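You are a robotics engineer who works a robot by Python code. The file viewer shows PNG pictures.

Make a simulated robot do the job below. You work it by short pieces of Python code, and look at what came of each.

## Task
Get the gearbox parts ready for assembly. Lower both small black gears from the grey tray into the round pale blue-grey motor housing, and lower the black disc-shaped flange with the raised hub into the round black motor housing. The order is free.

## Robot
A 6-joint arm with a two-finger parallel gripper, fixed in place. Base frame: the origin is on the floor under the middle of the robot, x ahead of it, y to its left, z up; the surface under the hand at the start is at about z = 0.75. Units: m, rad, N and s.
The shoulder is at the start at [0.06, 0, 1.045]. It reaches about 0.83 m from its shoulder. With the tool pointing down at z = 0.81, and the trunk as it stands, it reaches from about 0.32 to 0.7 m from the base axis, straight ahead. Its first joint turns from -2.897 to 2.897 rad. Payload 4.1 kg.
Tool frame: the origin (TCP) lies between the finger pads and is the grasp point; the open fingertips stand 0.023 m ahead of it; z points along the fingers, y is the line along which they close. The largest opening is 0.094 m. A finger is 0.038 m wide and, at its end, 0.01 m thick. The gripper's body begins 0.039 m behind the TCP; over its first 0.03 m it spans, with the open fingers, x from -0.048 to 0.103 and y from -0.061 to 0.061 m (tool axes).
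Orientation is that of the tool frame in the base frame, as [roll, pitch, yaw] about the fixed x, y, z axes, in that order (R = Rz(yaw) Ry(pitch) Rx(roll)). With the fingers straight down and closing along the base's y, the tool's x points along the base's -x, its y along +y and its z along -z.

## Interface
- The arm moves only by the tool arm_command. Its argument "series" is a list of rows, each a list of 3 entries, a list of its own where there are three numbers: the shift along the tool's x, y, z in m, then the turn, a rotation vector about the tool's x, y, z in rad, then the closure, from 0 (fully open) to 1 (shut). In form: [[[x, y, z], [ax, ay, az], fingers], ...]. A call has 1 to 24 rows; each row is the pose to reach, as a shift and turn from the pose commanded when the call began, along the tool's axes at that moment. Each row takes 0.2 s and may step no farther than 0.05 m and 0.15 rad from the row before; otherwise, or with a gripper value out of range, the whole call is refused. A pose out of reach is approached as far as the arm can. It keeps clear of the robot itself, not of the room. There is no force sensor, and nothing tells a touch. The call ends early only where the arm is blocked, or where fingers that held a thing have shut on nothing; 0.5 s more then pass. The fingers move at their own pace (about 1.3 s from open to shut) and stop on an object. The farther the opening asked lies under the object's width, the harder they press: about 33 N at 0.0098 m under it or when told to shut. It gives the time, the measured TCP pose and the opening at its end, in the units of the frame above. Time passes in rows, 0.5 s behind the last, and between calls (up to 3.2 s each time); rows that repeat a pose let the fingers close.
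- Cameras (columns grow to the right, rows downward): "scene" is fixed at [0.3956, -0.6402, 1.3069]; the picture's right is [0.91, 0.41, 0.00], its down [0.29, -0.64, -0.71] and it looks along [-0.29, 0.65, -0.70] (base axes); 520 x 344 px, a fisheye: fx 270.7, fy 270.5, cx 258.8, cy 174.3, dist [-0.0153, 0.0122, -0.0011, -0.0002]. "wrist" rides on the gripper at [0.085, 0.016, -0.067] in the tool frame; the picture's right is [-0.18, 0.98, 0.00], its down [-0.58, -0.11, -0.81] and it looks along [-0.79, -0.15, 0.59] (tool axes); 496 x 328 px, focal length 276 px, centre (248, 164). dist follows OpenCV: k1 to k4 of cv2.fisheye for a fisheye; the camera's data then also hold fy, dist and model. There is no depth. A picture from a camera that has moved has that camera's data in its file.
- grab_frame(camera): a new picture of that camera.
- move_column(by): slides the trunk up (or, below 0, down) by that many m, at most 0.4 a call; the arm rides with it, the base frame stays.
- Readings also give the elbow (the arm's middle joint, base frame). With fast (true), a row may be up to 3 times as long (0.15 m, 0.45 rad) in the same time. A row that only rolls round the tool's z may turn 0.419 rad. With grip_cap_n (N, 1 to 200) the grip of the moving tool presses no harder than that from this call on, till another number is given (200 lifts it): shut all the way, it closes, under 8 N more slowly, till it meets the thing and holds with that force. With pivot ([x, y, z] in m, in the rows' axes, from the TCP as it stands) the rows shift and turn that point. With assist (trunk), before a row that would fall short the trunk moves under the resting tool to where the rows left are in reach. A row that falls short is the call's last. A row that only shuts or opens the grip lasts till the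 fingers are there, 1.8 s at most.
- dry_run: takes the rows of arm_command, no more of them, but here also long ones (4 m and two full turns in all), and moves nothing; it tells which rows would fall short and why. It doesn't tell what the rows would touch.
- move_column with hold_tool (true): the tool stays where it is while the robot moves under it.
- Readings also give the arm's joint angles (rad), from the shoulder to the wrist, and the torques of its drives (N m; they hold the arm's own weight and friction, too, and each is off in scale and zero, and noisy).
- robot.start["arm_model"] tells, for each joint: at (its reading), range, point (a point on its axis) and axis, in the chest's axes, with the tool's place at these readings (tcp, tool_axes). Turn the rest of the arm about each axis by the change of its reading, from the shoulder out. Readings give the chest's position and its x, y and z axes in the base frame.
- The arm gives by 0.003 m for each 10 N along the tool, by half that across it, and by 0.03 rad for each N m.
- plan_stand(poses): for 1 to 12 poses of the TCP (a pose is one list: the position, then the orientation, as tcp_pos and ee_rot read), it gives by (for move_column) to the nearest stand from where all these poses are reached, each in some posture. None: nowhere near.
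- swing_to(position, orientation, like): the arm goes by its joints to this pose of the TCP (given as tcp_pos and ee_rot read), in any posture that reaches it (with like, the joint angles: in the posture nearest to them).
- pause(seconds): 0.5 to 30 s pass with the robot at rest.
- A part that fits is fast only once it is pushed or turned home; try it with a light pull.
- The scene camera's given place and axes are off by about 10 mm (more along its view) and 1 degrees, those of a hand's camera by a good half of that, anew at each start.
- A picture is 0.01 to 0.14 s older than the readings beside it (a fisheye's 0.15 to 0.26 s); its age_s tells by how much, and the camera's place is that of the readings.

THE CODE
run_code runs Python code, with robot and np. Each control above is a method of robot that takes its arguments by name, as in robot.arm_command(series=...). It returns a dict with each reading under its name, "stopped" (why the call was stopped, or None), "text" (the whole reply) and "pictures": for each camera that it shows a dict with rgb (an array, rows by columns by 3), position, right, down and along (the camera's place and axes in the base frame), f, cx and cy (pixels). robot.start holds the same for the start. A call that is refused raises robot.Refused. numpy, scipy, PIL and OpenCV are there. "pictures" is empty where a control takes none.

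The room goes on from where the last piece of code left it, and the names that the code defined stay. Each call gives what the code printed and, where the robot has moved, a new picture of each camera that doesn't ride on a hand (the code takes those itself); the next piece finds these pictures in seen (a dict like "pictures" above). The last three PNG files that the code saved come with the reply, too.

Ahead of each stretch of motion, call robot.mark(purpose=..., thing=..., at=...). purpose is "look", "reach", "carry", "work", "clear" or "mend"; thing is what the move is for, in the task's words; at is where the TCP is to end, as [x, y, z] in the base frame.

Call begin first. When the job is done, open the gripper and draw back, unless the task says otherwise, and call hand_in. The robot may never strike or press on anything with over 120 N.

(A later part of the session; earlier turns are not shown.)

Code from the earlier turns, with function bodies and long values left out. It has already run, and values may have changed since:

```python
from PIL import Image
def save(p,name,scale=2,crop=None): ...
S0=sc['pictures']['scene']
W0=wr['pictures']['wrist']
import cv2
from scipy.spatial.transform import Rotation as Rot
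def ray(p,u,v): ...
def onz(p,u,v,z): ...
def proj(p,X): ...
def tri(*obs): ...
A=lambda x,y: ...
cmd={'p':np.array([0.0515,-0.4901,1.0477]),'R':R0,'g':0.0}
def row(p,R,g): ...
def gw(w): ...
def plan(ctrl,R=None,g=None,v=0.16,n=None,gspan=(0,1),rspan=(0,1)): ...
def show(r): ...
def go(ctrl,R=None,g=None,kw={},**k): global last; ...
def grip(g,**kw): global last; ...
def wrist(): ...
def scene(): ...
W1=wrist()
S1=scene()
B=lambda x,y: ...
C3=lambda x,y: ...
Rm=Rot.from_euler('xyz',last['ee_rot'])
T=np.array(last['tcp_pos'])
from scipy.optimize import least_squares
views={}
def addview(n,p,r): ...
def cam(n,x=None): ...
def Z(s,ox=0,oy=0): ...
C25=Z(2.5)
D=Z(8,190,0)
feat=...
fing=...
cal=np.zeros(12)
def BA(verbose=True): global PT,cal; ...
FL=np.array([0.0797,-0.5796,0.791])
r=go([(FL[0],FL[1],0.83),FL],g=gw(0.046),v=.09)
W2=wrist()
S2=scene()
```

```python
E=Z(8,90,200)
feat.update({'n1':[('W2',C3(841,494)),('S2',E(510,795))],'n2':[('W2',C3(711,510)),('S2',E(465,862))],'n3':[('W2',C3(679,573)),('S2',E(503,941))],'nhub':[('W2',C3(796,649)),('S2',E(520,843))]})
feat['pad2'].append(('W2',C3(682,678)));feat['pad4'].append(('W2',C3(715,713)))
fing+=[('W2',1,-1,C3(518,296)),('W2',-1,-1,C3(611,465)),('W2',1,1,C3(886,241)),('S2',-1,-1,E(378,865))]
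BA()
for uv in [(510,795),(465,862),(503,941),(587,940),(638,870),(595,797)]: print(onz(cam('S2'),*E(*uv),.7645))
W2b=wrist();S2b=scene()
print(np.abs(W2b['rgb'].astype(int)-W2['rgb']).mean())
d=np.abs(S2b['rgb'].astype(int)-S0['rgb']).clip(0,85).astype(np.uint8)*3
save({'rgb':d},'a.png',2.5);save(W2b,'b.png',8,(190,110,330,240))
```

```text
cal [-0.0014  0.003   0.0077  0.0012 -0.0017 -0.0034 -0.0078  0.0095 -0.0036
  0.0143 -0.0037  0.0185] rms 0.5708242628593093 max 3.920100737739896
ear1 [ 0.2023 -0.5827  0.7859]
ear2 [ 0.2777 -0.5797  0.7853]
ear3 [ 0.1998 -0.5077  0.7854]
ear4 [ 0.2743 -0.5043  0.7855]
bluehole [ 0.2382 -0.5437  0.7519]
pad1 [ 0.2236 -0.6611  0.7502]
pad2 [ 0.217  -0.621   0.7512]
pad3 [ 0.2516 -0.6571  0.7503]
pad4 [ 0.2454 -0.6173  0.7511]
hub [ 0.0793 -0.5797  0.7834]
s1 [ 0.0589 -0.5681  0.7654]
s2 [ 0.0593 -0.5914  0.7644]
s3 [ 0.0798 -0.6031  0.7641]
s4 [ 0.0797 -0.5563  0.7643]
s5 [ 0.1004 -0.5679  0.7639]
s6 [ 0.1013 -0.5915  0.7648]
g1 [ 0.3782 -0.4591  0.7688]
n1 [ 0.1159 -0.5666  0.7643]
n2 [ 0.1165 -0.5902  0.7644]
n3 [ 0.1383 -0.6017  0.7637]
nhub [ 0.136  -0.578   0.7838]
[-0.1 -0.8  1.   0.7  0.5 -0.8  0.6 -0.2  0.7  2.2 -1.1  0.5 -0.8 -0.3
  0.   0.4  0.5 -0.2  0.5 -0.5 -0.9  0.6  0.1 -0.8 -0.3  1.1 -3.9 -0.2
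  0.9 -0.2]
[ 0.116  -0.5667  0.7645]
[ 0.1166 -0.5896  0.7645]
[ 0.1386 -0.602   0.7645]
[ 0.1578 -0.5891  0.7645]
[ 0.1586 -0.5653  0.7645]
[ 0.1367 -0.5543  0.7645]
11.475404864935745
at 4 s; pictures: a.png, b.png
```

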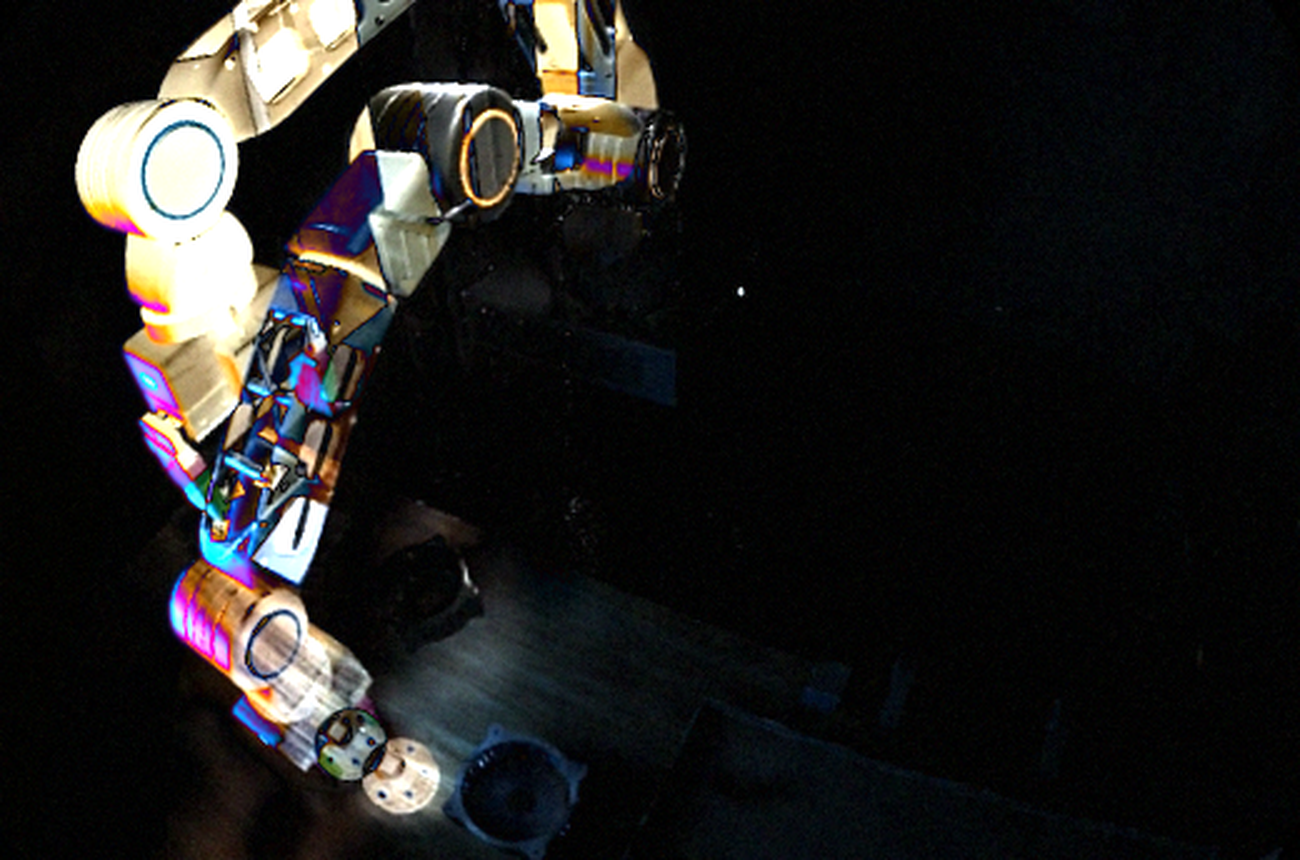

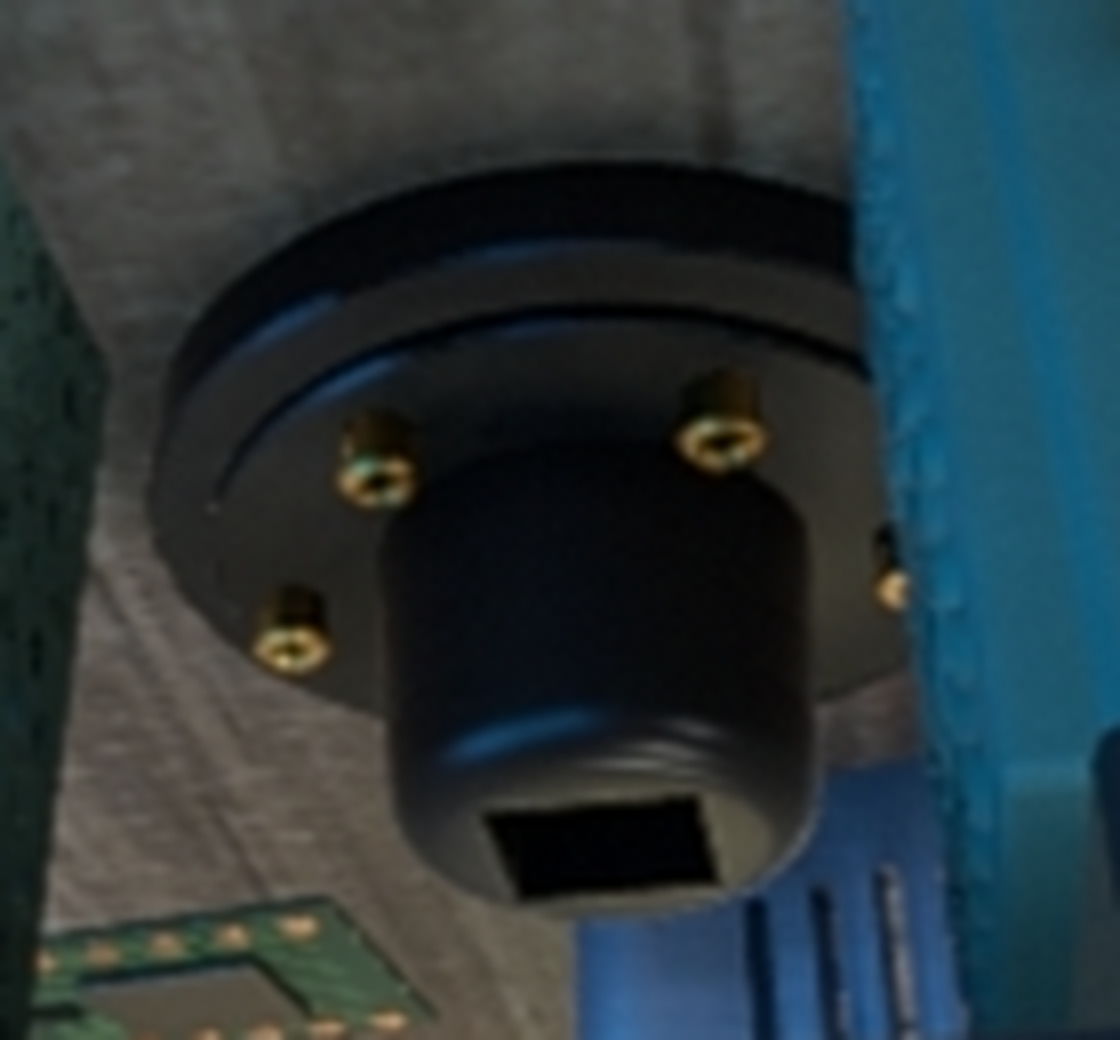

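```python
fing=[f for f in fing if not(f[0]=='W2' and f[1:3]==(1,1))]
FL=np.array([0.137,-0.5772,0.7915])
robot.mark(purpose='reach',thing='black disc-shaped flange',at=FL.tolist())
r=go([(0.095,-0.578,0.801),(0.134,FL[1],0.801),FL],v=.09)
W3=wrist();S3=scene();addview('W3',W3,r);addview('S3',S3,r);save(W3,'w2.png',3);save(S3,'b.png',8,(90,200,210,330))
```

```text
stopped None t 5.7 tcp [0.1364, -0.5771, 0.7891] rot [3.141, -0.001, 3.141] w 0.0448 
 q [1.438, 1.119, 0.0, 1.124, -0.002, 0.899, -1.438] tau [-0.53, -20.09, 0.06, -7.11, 0.25, 0.15, -0.01] chest [0.0006, -0.0005, 1.0444]
at 6 s; pictures: scene, w2.png, b.png
```

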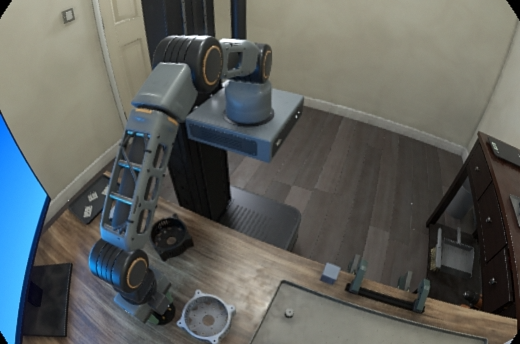

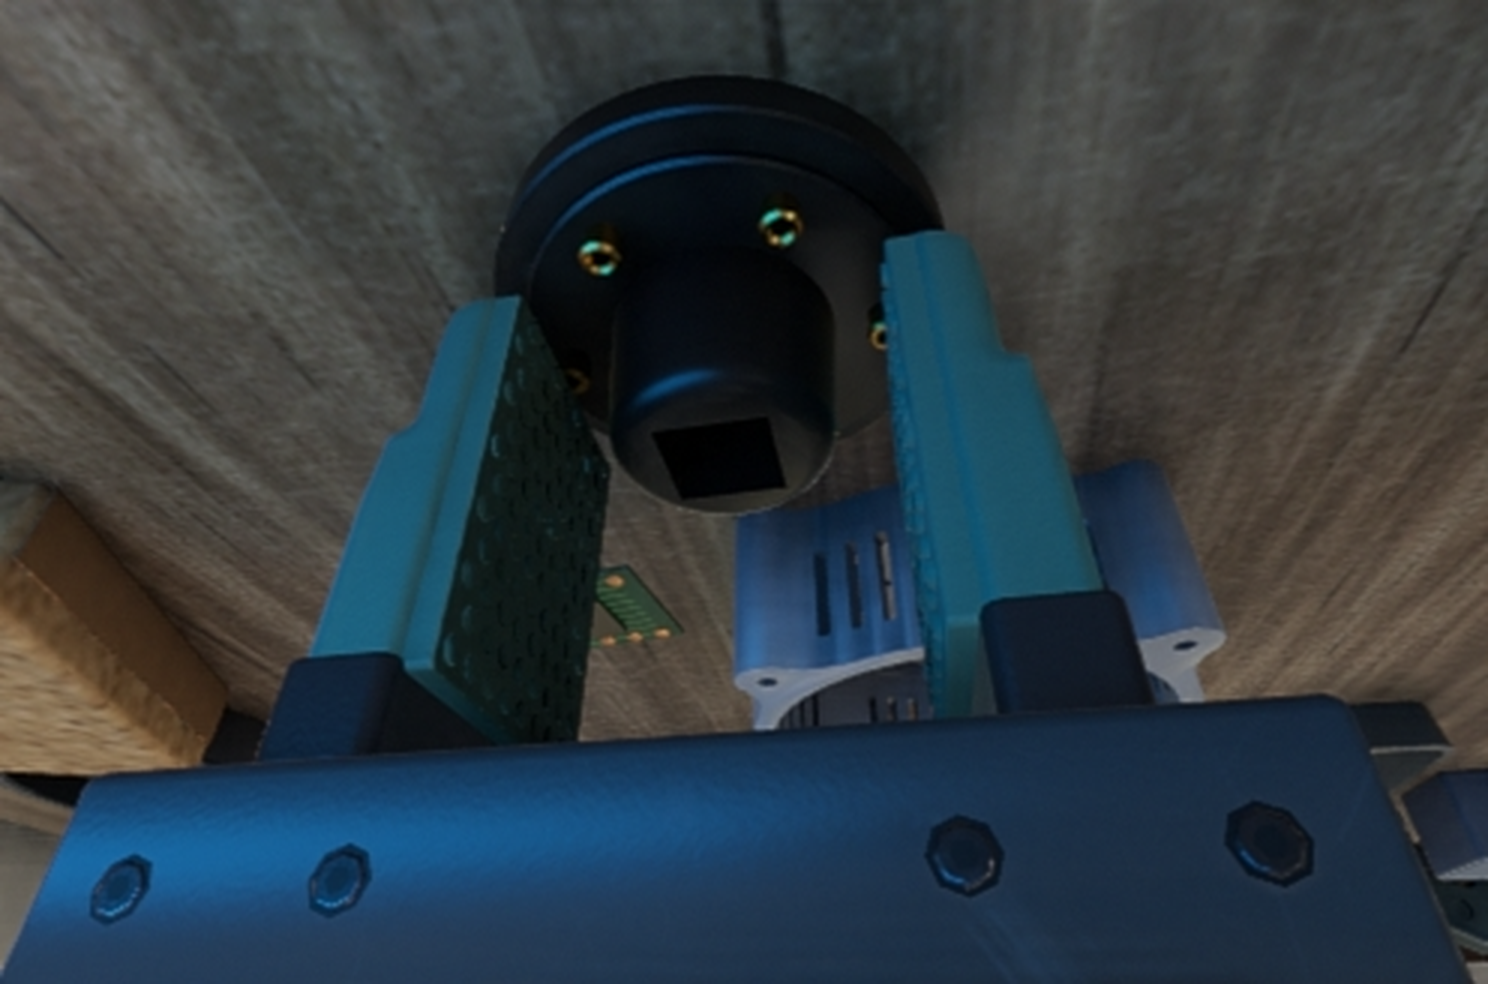

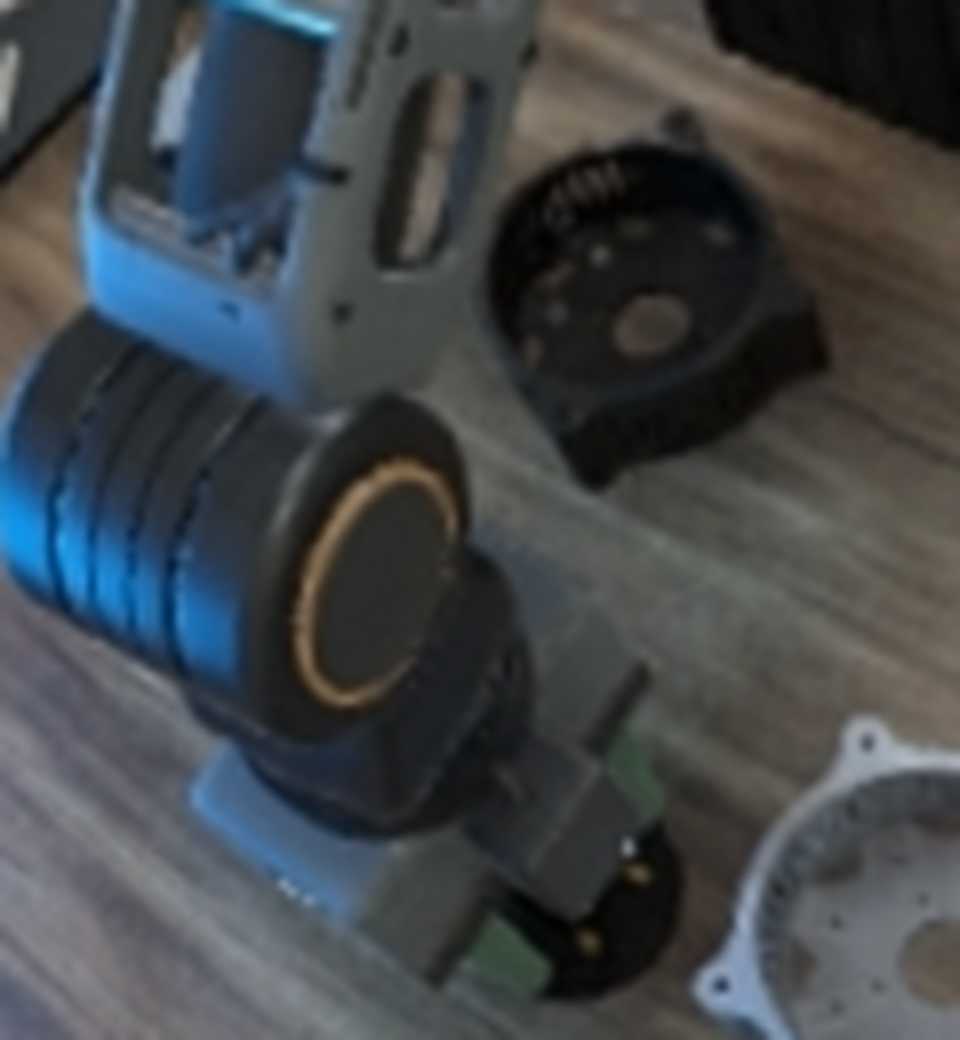

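```python
for n,uv in [('n1',(781,227)),('n2',(599,258)),('nhub',(720,460)),('ear1',(767,682)),('ear3',(1185,645)),('pad2',(613,581)),('pad4',(662,633))]: feat[n].append(('W3',C3(*uv)))
BA()
r=grip(gw(0.015),grip_cap_n=30)
W4=wrist();addview('W4',W4,r);save(W4,'w2.png',3)
def circ(P):
    P=np.array(P)[:,:2];s=np.linalg.lstsq(np.c_[2*P,np.ones(len(P))],(P**2).sum(1),rcond=None)[0];rr=np.sqrt(s[2]+s[0]**2+s[1]**2)
    return s[:2],round(rr,4),round(np.std(np.linalg.norm(P-s[:2],axis=1)),4)
def overlay(n,circles,name,s,crop,gamma=1,pts=[]):
    p=cam(n);im=((p['rgb']/255.)**gamma*255).astype(np.uint8)
    im=Image.fromarray(im).crop(crop);im=np.array(im.resize((int(im.width*s),int(im.height*s)),Image.LANCZOS))
    a=np.linspace(0,2*np.pi,60)
    for (x,y,z,rr) in circles:
        for u in (proj(p,np.c_[x+rr*np.cos(a),y+rr*np.sin(a),z+0*a])+.5-crop[:2])*s: cv2.circle(im,tuple(int(k) for k in u),1,(255,40,40),-1)
    for P in pts:
        u=(proj(p,P)[0]+.5-crop[:2])*s;cv2.circle(im,tuple(int(k) for k in u),3,(255,255,0),-1)
    Image.fromarray(im).save(name)
BK=onz(cam('S2'),*E(652,326),.752);print(BK)
overlay('S2',[(BK[0],BK[1],.7855,.042),(BK[0],BK[1],.752,.0125)],'a.png',14,(135,205,205,270),.6)
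```

```text
cal [-0.0023  0.0037  0.0075  0.0015  0.0045  0.0038 -0.0092  0.0075 -0.0059
  0.0143 -0.0003  0.011 ] rms 0.5908542857865369 max 2.486542160168218
ear1 [ 0.2001 -0.5835  0.7853]
ear2 [ 0.2751 -0.5811  0.7848]
ear3 [ 0.1981 -0.5089  0.7849]
ear4 [ 0.2723 -0.5058  0.7846]
bluehole [ 0.2359 -0.5449  0.7512]
pad1 [ 0.219  -0.6608  0.7516]
pad2 [ 0.213  -0.6213  0.7518]
pad3 [ 0.247  -0.6572  0.7513]
pad4 [ 0.2422 -0.618   0.7509]
hub [ 0.0781 -0.5796  0.7847]
s1 [ 0.0579 -0.568   0.767 ]
s2 [ 0.0582 -0.5911  0.766 ]
s3 [ 0.0784 -0.6028  0.7655]
s4 [ 0.0786 -0.5565  0.7657]
s5 [ 0.0986 -0.5681  0.7655]
s6 [ 0.099  -0.5917  0.7648]
g1 [ 0.3763 -0.4614  0.7672]
n1 [ 0.1144 -0.567   0.7652]
n2 [ 0.1146 -0.59    0.7653]
n3 [ 0.1364 -0.6016  0.7643]
nhub [ 0.1335 -0.5782  0.7844]
[-0.3 -0.5  1.1  1.1  0.4 -1.6  0.2 -0.1  0.7  2.5 -1.4 -0.1 -0.8 -0.7
 -0.1  0.2  0.6 -0.2  1.3  0.3 -0.2  1.  -0.3 -0.8 -0.2  1.4  1.8  0.5]
stopped None t 6.4 tcp [0.1364, -0.5772, 0.7891] rot [3.141, -0.001, 3.141] w 0.0308 
 q [1.438, 1.119, 0.0, 1.124, -0.002, 0.899, -1.438] tau [-0.94, -20.74, 0.02, -6.73, 0.1, 0.09, -0.06] chest [0.0007, -0.0005, 1.0444]
[ 0.0548 -0.418   0.752 ]
at 6 s; pictures: scene, w2.png, a.png
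```

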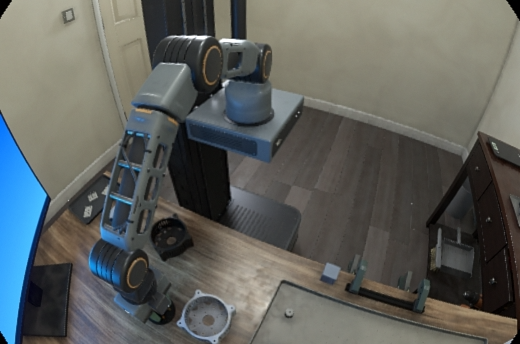

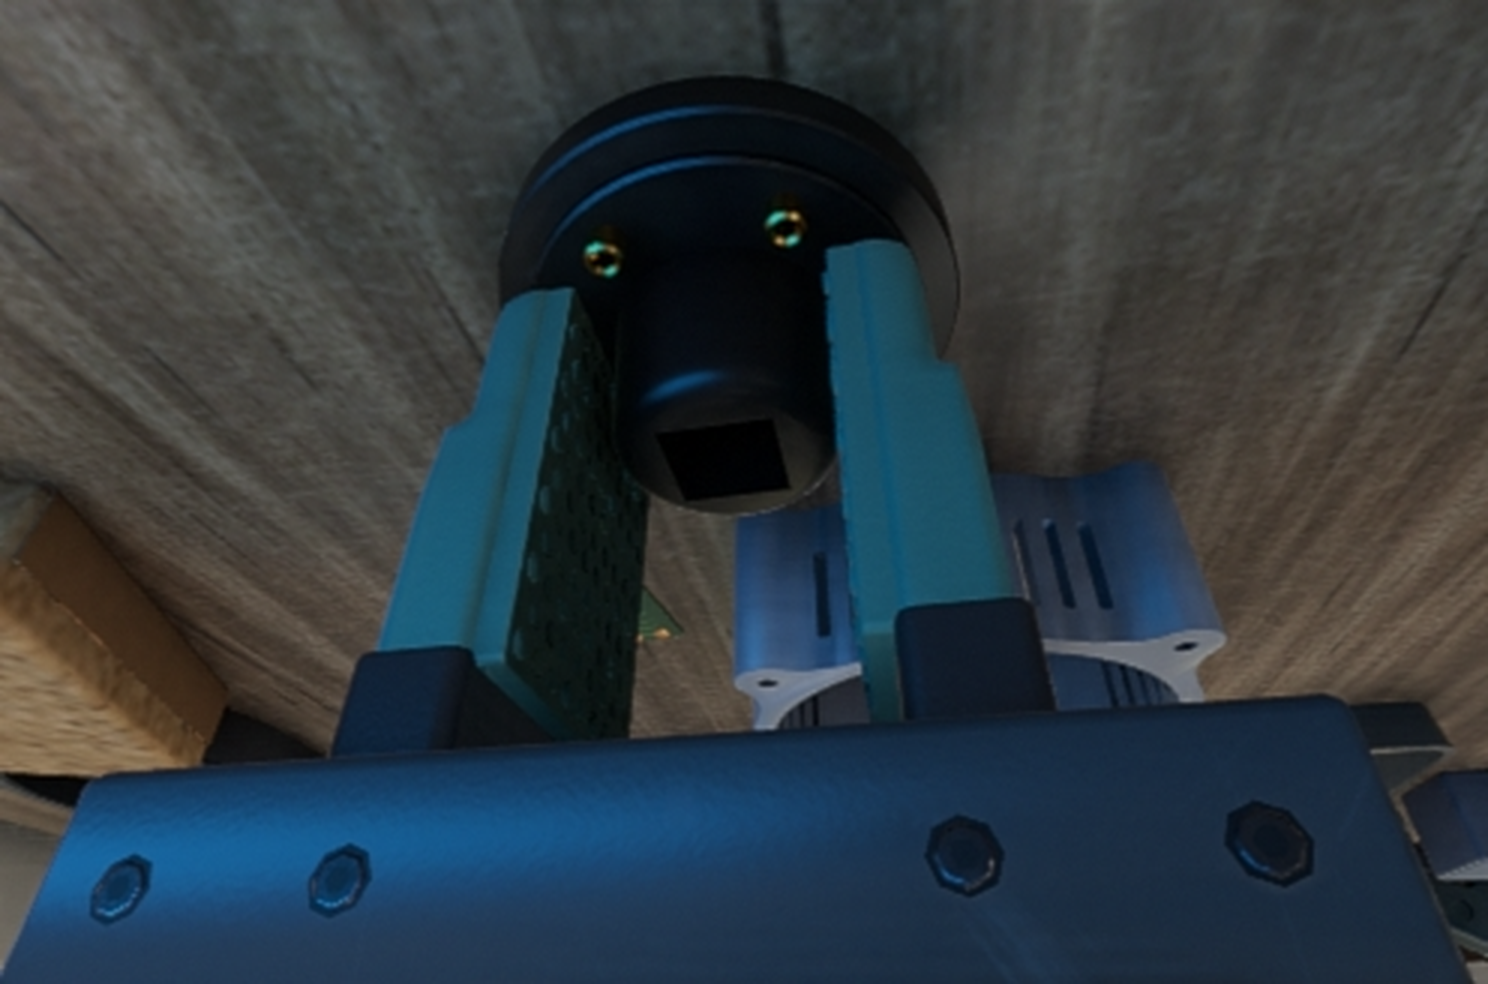

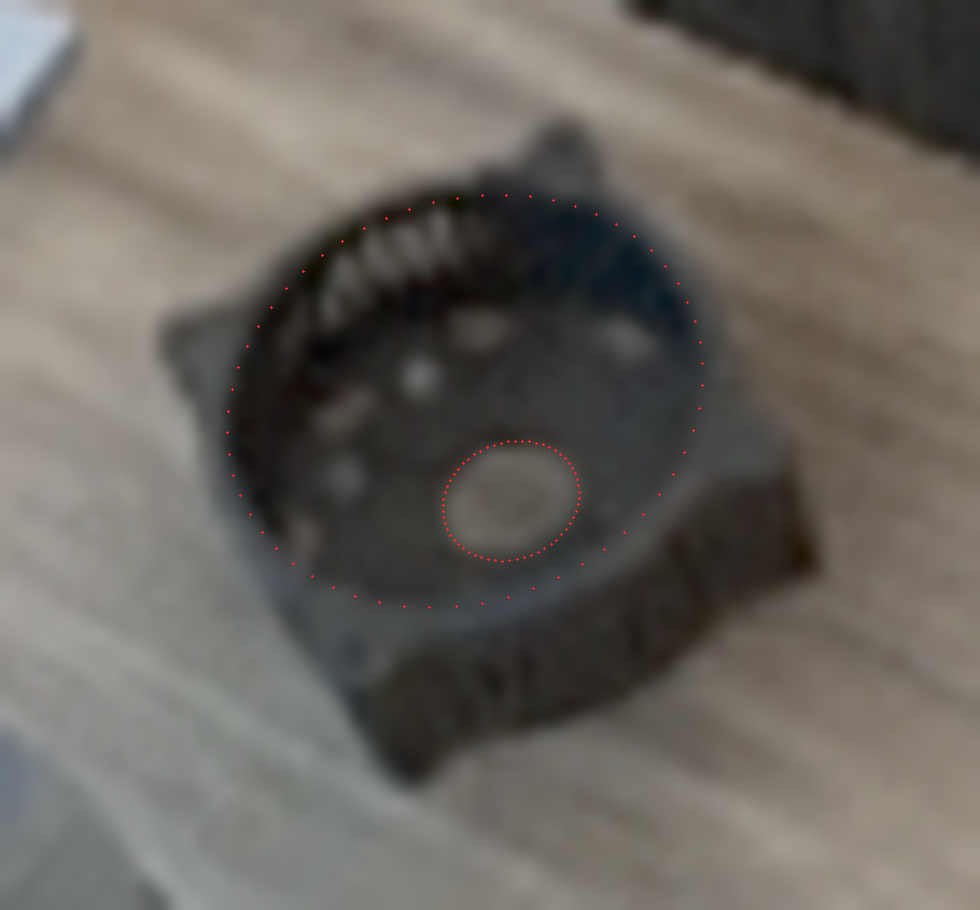

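```python
H=np.array([0.0562,-0.418,0.842])
robot.mark(purpose='carry',thing='black disc-shaped flange',at=[H[0],H[1],0.793])
r=go([(FL[0],FL[1],0.868),(H[0],H[1],0.88),H],v=.17)
W5=wrist();S5=scene();addview('W5',W5,r);addview('S5',S5,r)
overlay('W5',[(BK[0],BK[1],.7855,.042),(BK[0],BK[1],.752,.0125)],'a.png',3,(0,0,496,328),.6)
overlay('S5',[(BK[0],BK[1],.7855,.042)],'b.png',10,(115,175,215,275),.6)
```

```text
stopped None t 8.9 tcp [0.0567, -0.4175, 0.8413] rot [3.141, -0.001, -3.14] w 0.0308 
 q [1.58, 0.599, 0.0, 1.974, -0.002, 0.571, -1.578] tau [-0.89, -14.0, -0.35, -5.45, 0.11, 0.02, 0.04] chest [0.0006, -0.0004, 1.0444]
at 9 s; pictures: scene, a.png, b.png
```

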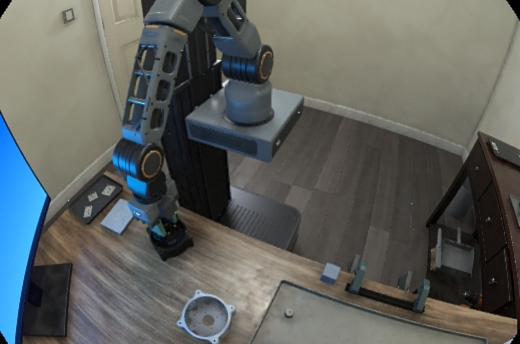

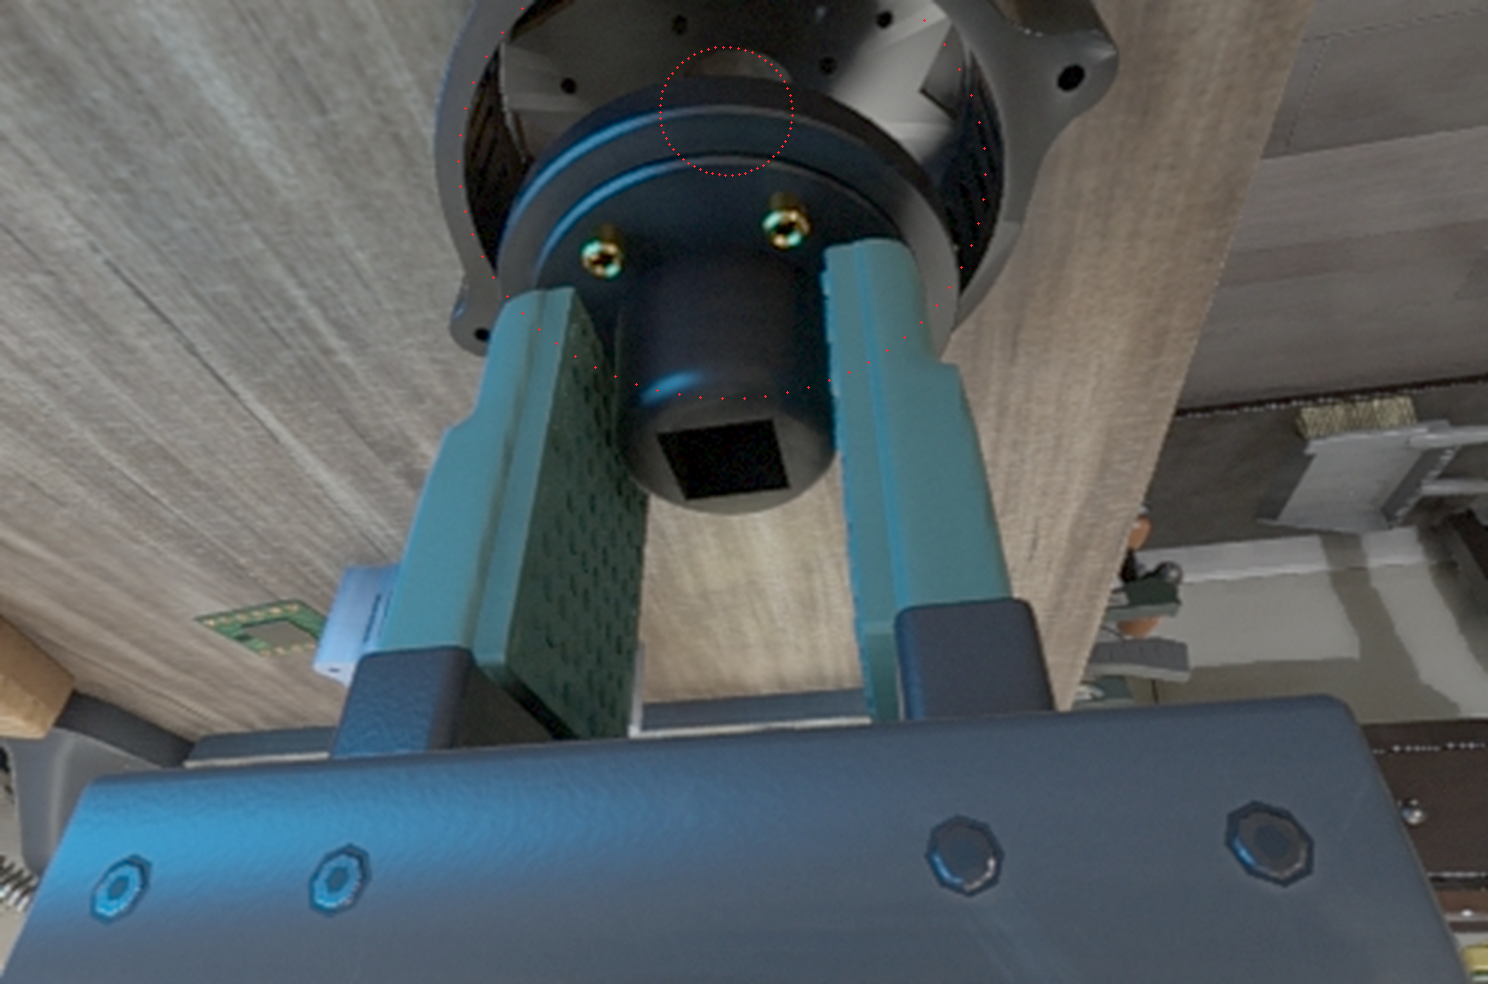

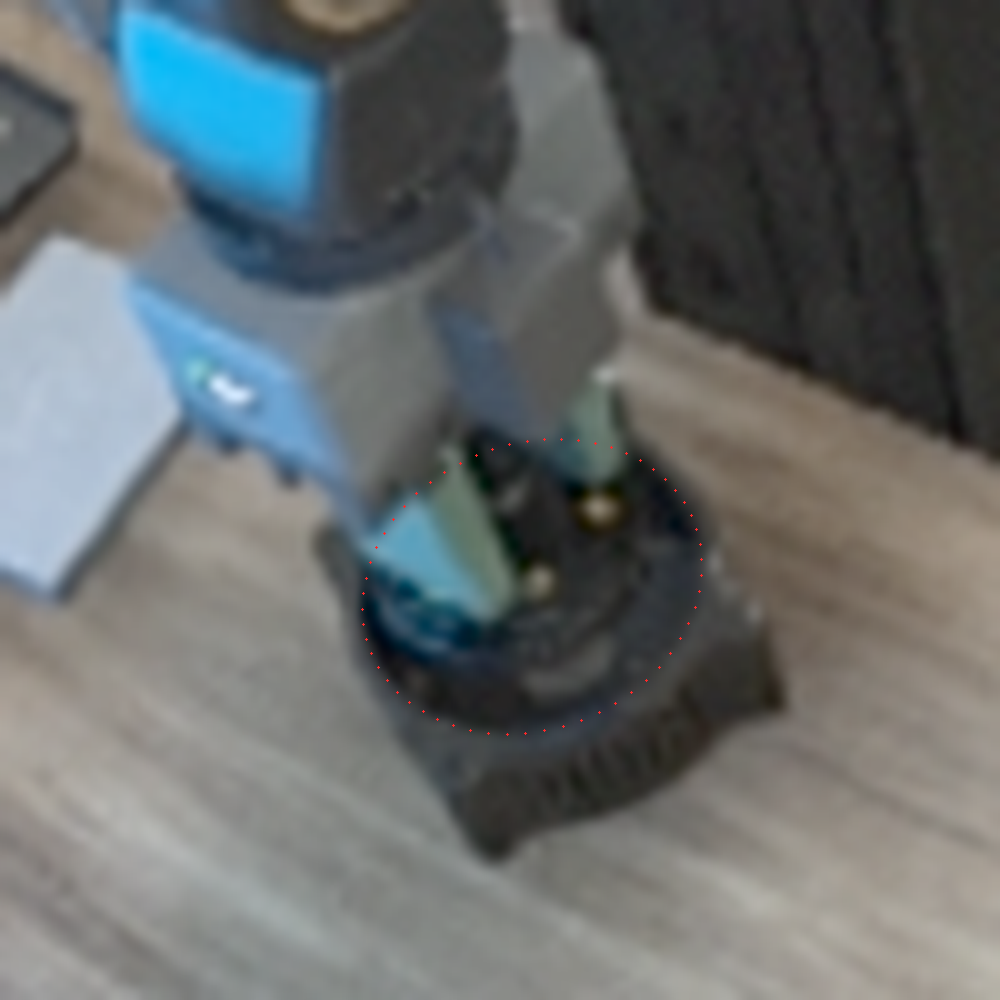

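```python
P=np.array([0.0566,-0.4167,0.792])
robot.mark(purpose='carry',thing='black disc-shaped flange',at=P.tolist())
r=go([(P[0],P[1],0.825),P],v=.06)
W6=wrist();S6=scene();addview('W6',W6,r);addview('S6',S6,r)
overlay('W6',[],'a.png',3,(0,0,496,328),.6)
overlay('S6',[],'b.png',10,(115,175,215,275),.6)
```

```text
stopped None t 10.4 tcp [0.0576, -0.4181, 0.7951] rot [3.141, -0.001, 3.141] w 0.0308 
 q [1.578, 0.723, 0.0, 1.951, -0.003, 0.468, -1.576] tau [-0.3, -11.65, -0.32, -3.92, 0.17, -0.3, -0.05] chest [0.0006, 0.0, 1.0446]
at 10 s; pictures: scene, a.png, b.png
```

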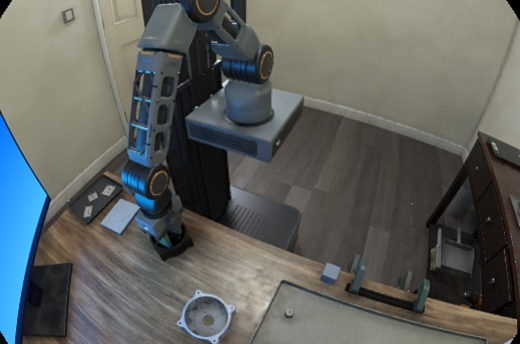

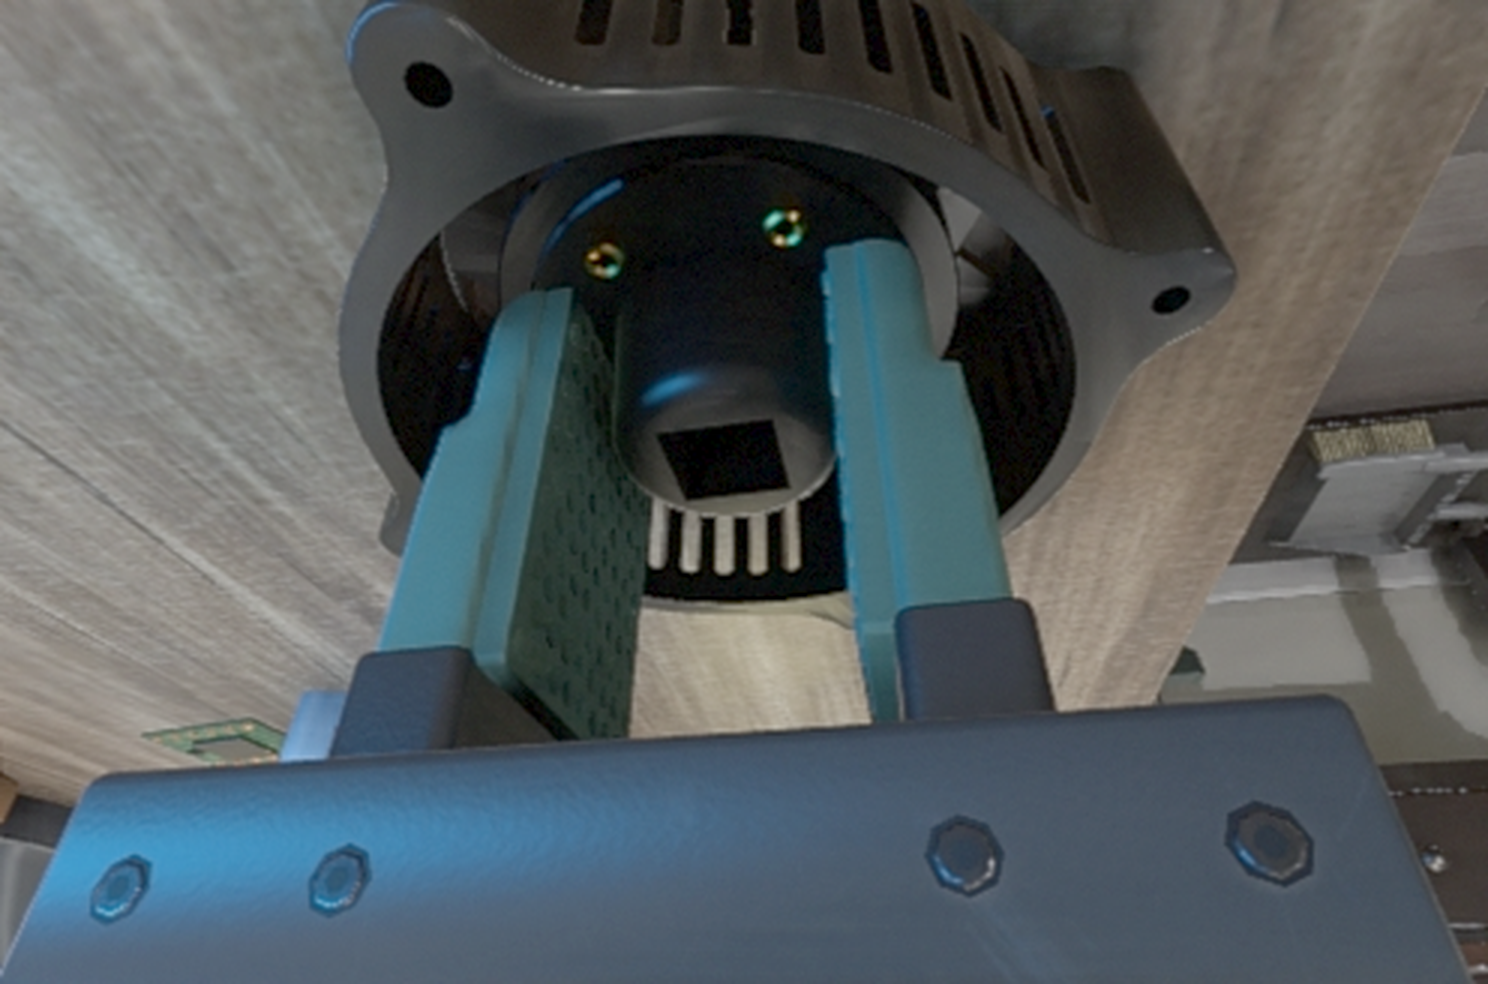

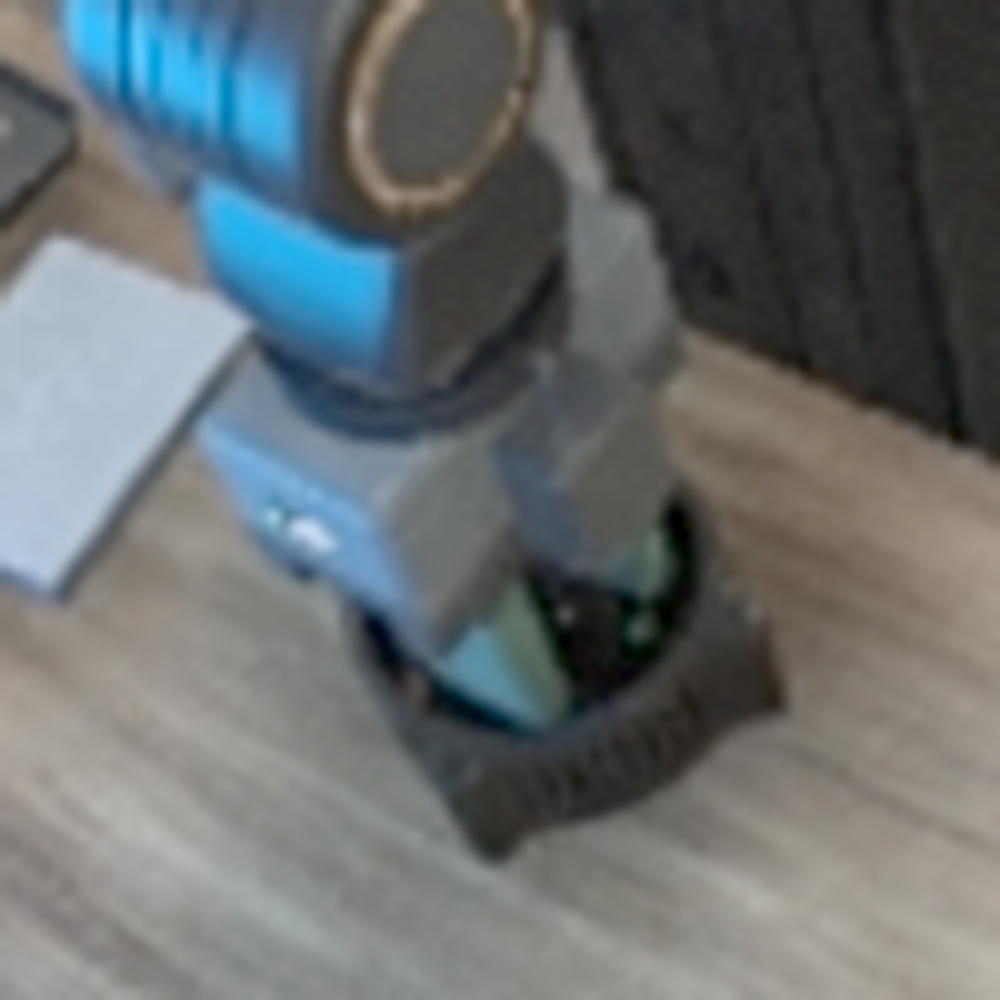

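```python
robot.mark(purpose='clear',thing='black disc-shaped flange',at=[0.0572,-0.4175,0.796])
p=np.array([0.0570,-0.4172,0.7955])
r=robot.arm_command(series=[[[0,0,0],[0,0,0],gw(0.041)]]);cmd['g']=gw(0.041);show(r)
assert r['width']>0.036
robot.mark(purpose='reach',thing='small black gear',at=[0.228,-0.495,0.862])
r=go([(p[0],p[1],0.82),(p[0],p[1],0.868),(0.228,-0.495,0.862)],v=.18)
W7=wrist();S7=scene();addview('W7',W7,r);addview('S7',S7,r)
overlay('W7',[],'a.png',3,(0,0,496,328),.8)
overlay('S7',[(BK[0],BK[1],.7855,.042)],'b.png',14,(135,205,205,270),.6)
```

```text
stopped None t 11.2 tcp [0.0565, -0.417, 0.7917] rot [3.141, -0.001, 3.141] w 0.0406 
 q [1.578, 0.728, 0.0, 1.95, -0.003, 0.464, -1.576] tau [0.07, -13.28, 0.05, -4.15, 0.14, 0.11, 0.14] chest [0.0006, -0.0003, 1.0443]
stopped None t 13.7 tcp [0.2287, -0.4967, 0.8611] rot [3.141, -0.001, 3.141] w 0.0406 
 q [1.241, 0.801, 0.0, 1.503, -0.003, 0.838, -1.241] tau [-1.11, -17.44, -0.11, -6.84, 0.24, 0.03, 0.02] chest [0.0005, -0.0004, 1.0444]
at 14 s; pictures: scene, a.png, b.png
```

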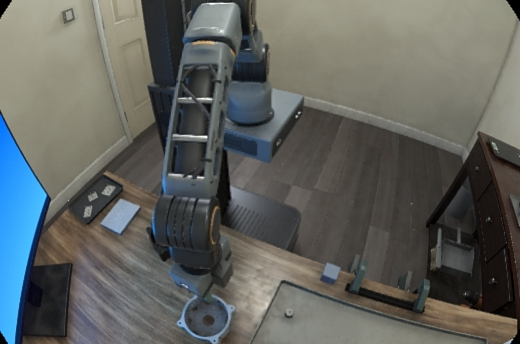

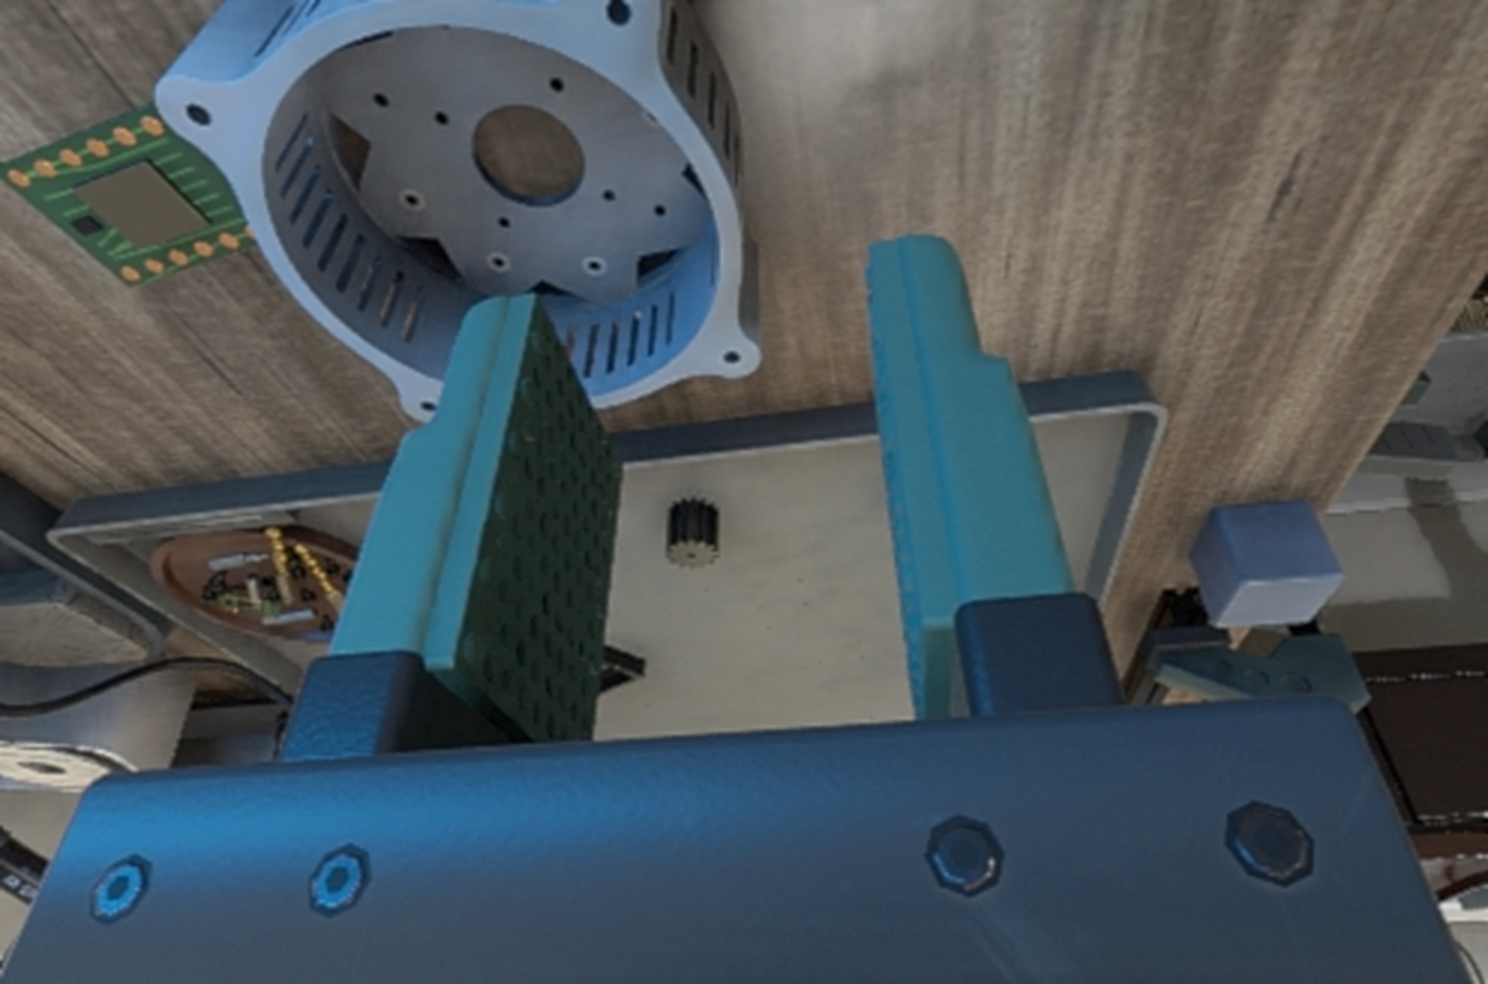

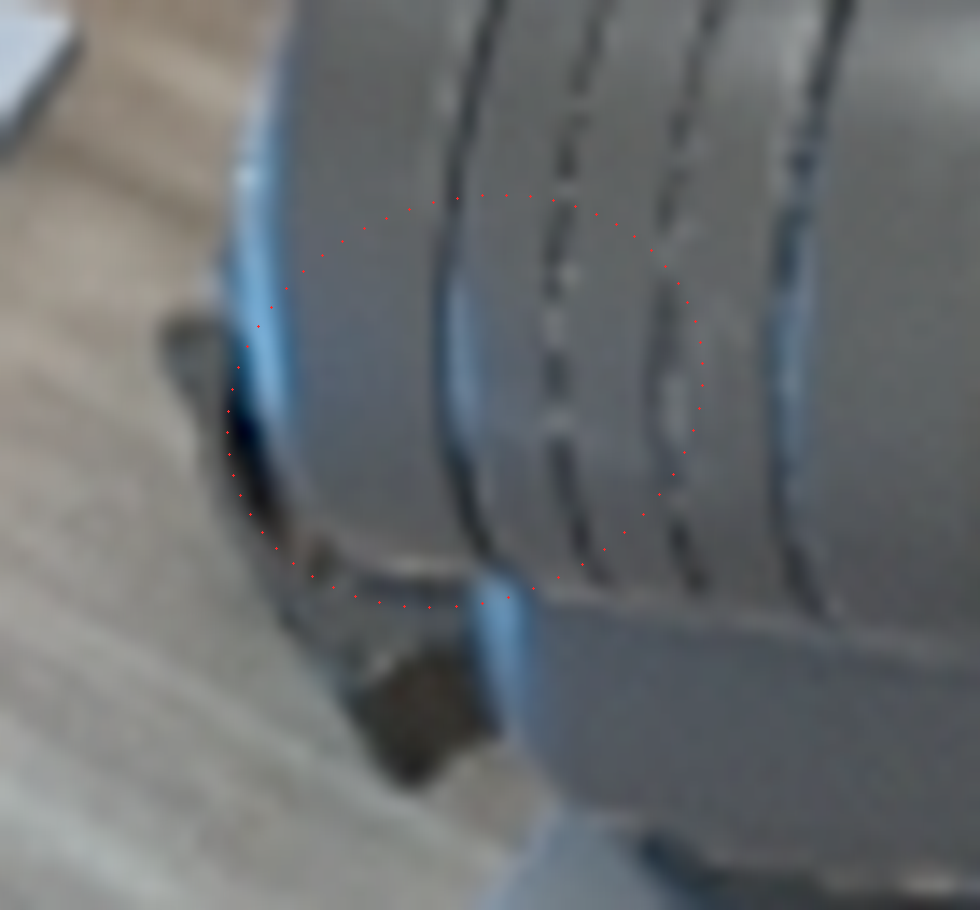

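```python
for n,uv in [('ear1',(198,114)),('ear2',(428,407)),('ear3',(619,10)),('ear4',(732,357)),('pad1',(19,179)),('pad2',(152,125)),('pad3',(130,274))]: feat[n].append(('W7',C3(*uv)))
feat['ear1'].append(('W5',C3(335,669)))
feat.update({'f1':[('W7',C3(442,118)),('W0',B(507,492)),('S0',A(628,862))],'f2':[('W7',C3(504,222)),('W0',B(541,571)),('S0',A(711,899))],
'f3':[('W7',C3(609,195)),('W0',B(636,550)),('S0',A(751,820))],'f4':[('W7',C3(557,84)),('S0',A(668,787))],
'f5':[('W7',C3(412,199)),('W0',B(466,553))],'f6':[('W7',C3(499,262)),('W0',B(528,603))],'f7':[('W7',C3(595,265)),('W0',B(616,607))],'f8':[('W7',C3(660,211)),('W0',B(680,562))],
'g2':[('W7',C3(693,554)),('W0',B(681,900))],'bear':[('W5',C3(1071,77)),('W6',C3(1171,299))]})
BA()
BL=np.mean([PT['ear%d'%i] for i in range(1,5)],0);print(BL,np.mean([PT['f%d'%i] for i in range(1,5)],0))
c=cam('W7');zf=np.mean([PT['f%d'%i][2] for i in range(1,5)])
print('rim',circ([onz(c,*C3(*u),BL[2]) for u in [(263,160),(290,85),(370,35),(450,25),(560,55),(660,135),(718,250),(700,330),(640,385),(400,358),(310,275)]]))
print('hole',circ([onz(c,*C3(*u),zf) for u in [(472,148),(520,104),(585,160),(540,207),(490,185),(565,122)]]))
for u in [(370,143),(438,240),(546,283),(640,257),(682,175)]: q=onz(c,*C3(*u),zf)-BL;print('tip',q,np.hypot(*q[:2]),np.degrees(np.arctan2(q[1],q[0])))
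for i in range(1,9): q=PT['f%d'%i]-BL;print(i,np.hypot(*q[:2]).round(4),np.degrees(np.arctan2(q[1],q[0])).round())
G=PT['g2']
overlay('W7',[(G[0],G[1],G[2],.0085),(G[0],G[1],.751,.0085)],'a.png',20,(208,155,253,200),.8)
overlay('W7',[],'b.png',8,(85,0,250,135),.9)
```

```text
cal [-0.0015  0.0035  0.0079  0.0004 -0.0033  0.0025 -0.0022  0.0044 -0.0039
  0.0205  0.0055  0.0127] rms 0.6862126227108306 max 2.8667956593105828
ear1 [ 0.2033 -0.5837  0.7846]
ear2 [ 0.2786 -0.5809  0.7852]
ear3 [ 0.2006 -0.5078  0.7844]
ear4 [ 0.2755 -0.5051  0.7854]
bluehole [ 0.2387 -0.5445  0.7519]
pad1 [ 0.2238 -0.6621  0.7501]
pad2 [ 0.2181 -0.6224  0.75  ]
pad3 [ 0.2524 -0.6584  0.7499]
pad4 [ 0.2456 -0.6185  0.7506]
hub [ 0.079  -0.5796  0.7841]
s1 [ 0.0586 -0.5679  0.7665]
s2 [ 0.059  -0.5911  0.7654]
s3 [ 0.0794 -0.6029  0.7648]
s4 [ 0.0795 -0.5564  0.7651]
s5 [ 0.1004 -0.568   0.7644]
s6 [ 0.1011 -0.5914  0.7653]
g1 [ 0.3798 -0.4606  0.7686]
n1 [ 0.1143 -0.567   0.7654]
n2 [ 0.1146 -0.59    0.7654]
n3 [ 0.1381 -0.602   0.7638]
nhub [ 0.1342 -0.5783  0.784 ]
f1 [ 0.2269 -0.5584  0.7527]
f2 [ 0.2537 -0.5564  0.7525]
f3 [ 0.2514 -0.5295  0.7524]
f4 [ 0.2246 -0.5318  0.7526]
f5 [ 0.2447 -0.5753  0.7513]
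f6 [ 0.2667 -0.564   0.7492]
f7 [ 0.2709 -0.5398  0.7508]
f8 [ 0.2594 -0.5197  0.7499]
g2 [ 0.3764 -0.5392  0.7716]
bear [ 0.0391 -0.3659  0.7879]
[-0.3 -0.4  1.1  0.9  0.3 -1.4  0.3  0.   0.8  2.2 -1.4  0.1 -1.2  0.2
 -0.1  1.2  0.8 -0.4  0.8 -0.5 -0.8  0.7 -0.2 -0.7 -0.2  1.2  1.1  0. ]
[ 0.2395 -0.5444  0.7849] [ 0.2392 -0.544   0.7525]
rim (array([ 0.2397, -0.5439]), np.float64(0.0428), np.float64(0.0009))
hole (array([ 0.2392, -0.5438]), np.float64(0.0124), np.float64(0.0001))
tip [-0.01   -0.0322 -0.0324] 0.033757397171522915 -107.30596095829192
tip [ 0.0161 -0.0298 -0.0324] 0.03382034292511309 -61.65385629938541
tip [ 0.0333 -0.0089 -0.0324] 0.0344409414727383 -15.048216426579378
tip [ 0.0299  0.017  -0.0324] 0.03436038777007181 29.564283138200903
tip [ 0.01    0.0327 -0.0324] 0.03417878332994998 73.04270873563286
1 0.0189 -132.0
2 0.0186 -40.0
3 0.019 51.0
4 0.0195 140.0
5 0.0314 -80.0
6 0.0335 -36.0
7 0.0318 8.0
8 0.0317 51.0
at 14 s; pictures: a.png, b.png
```

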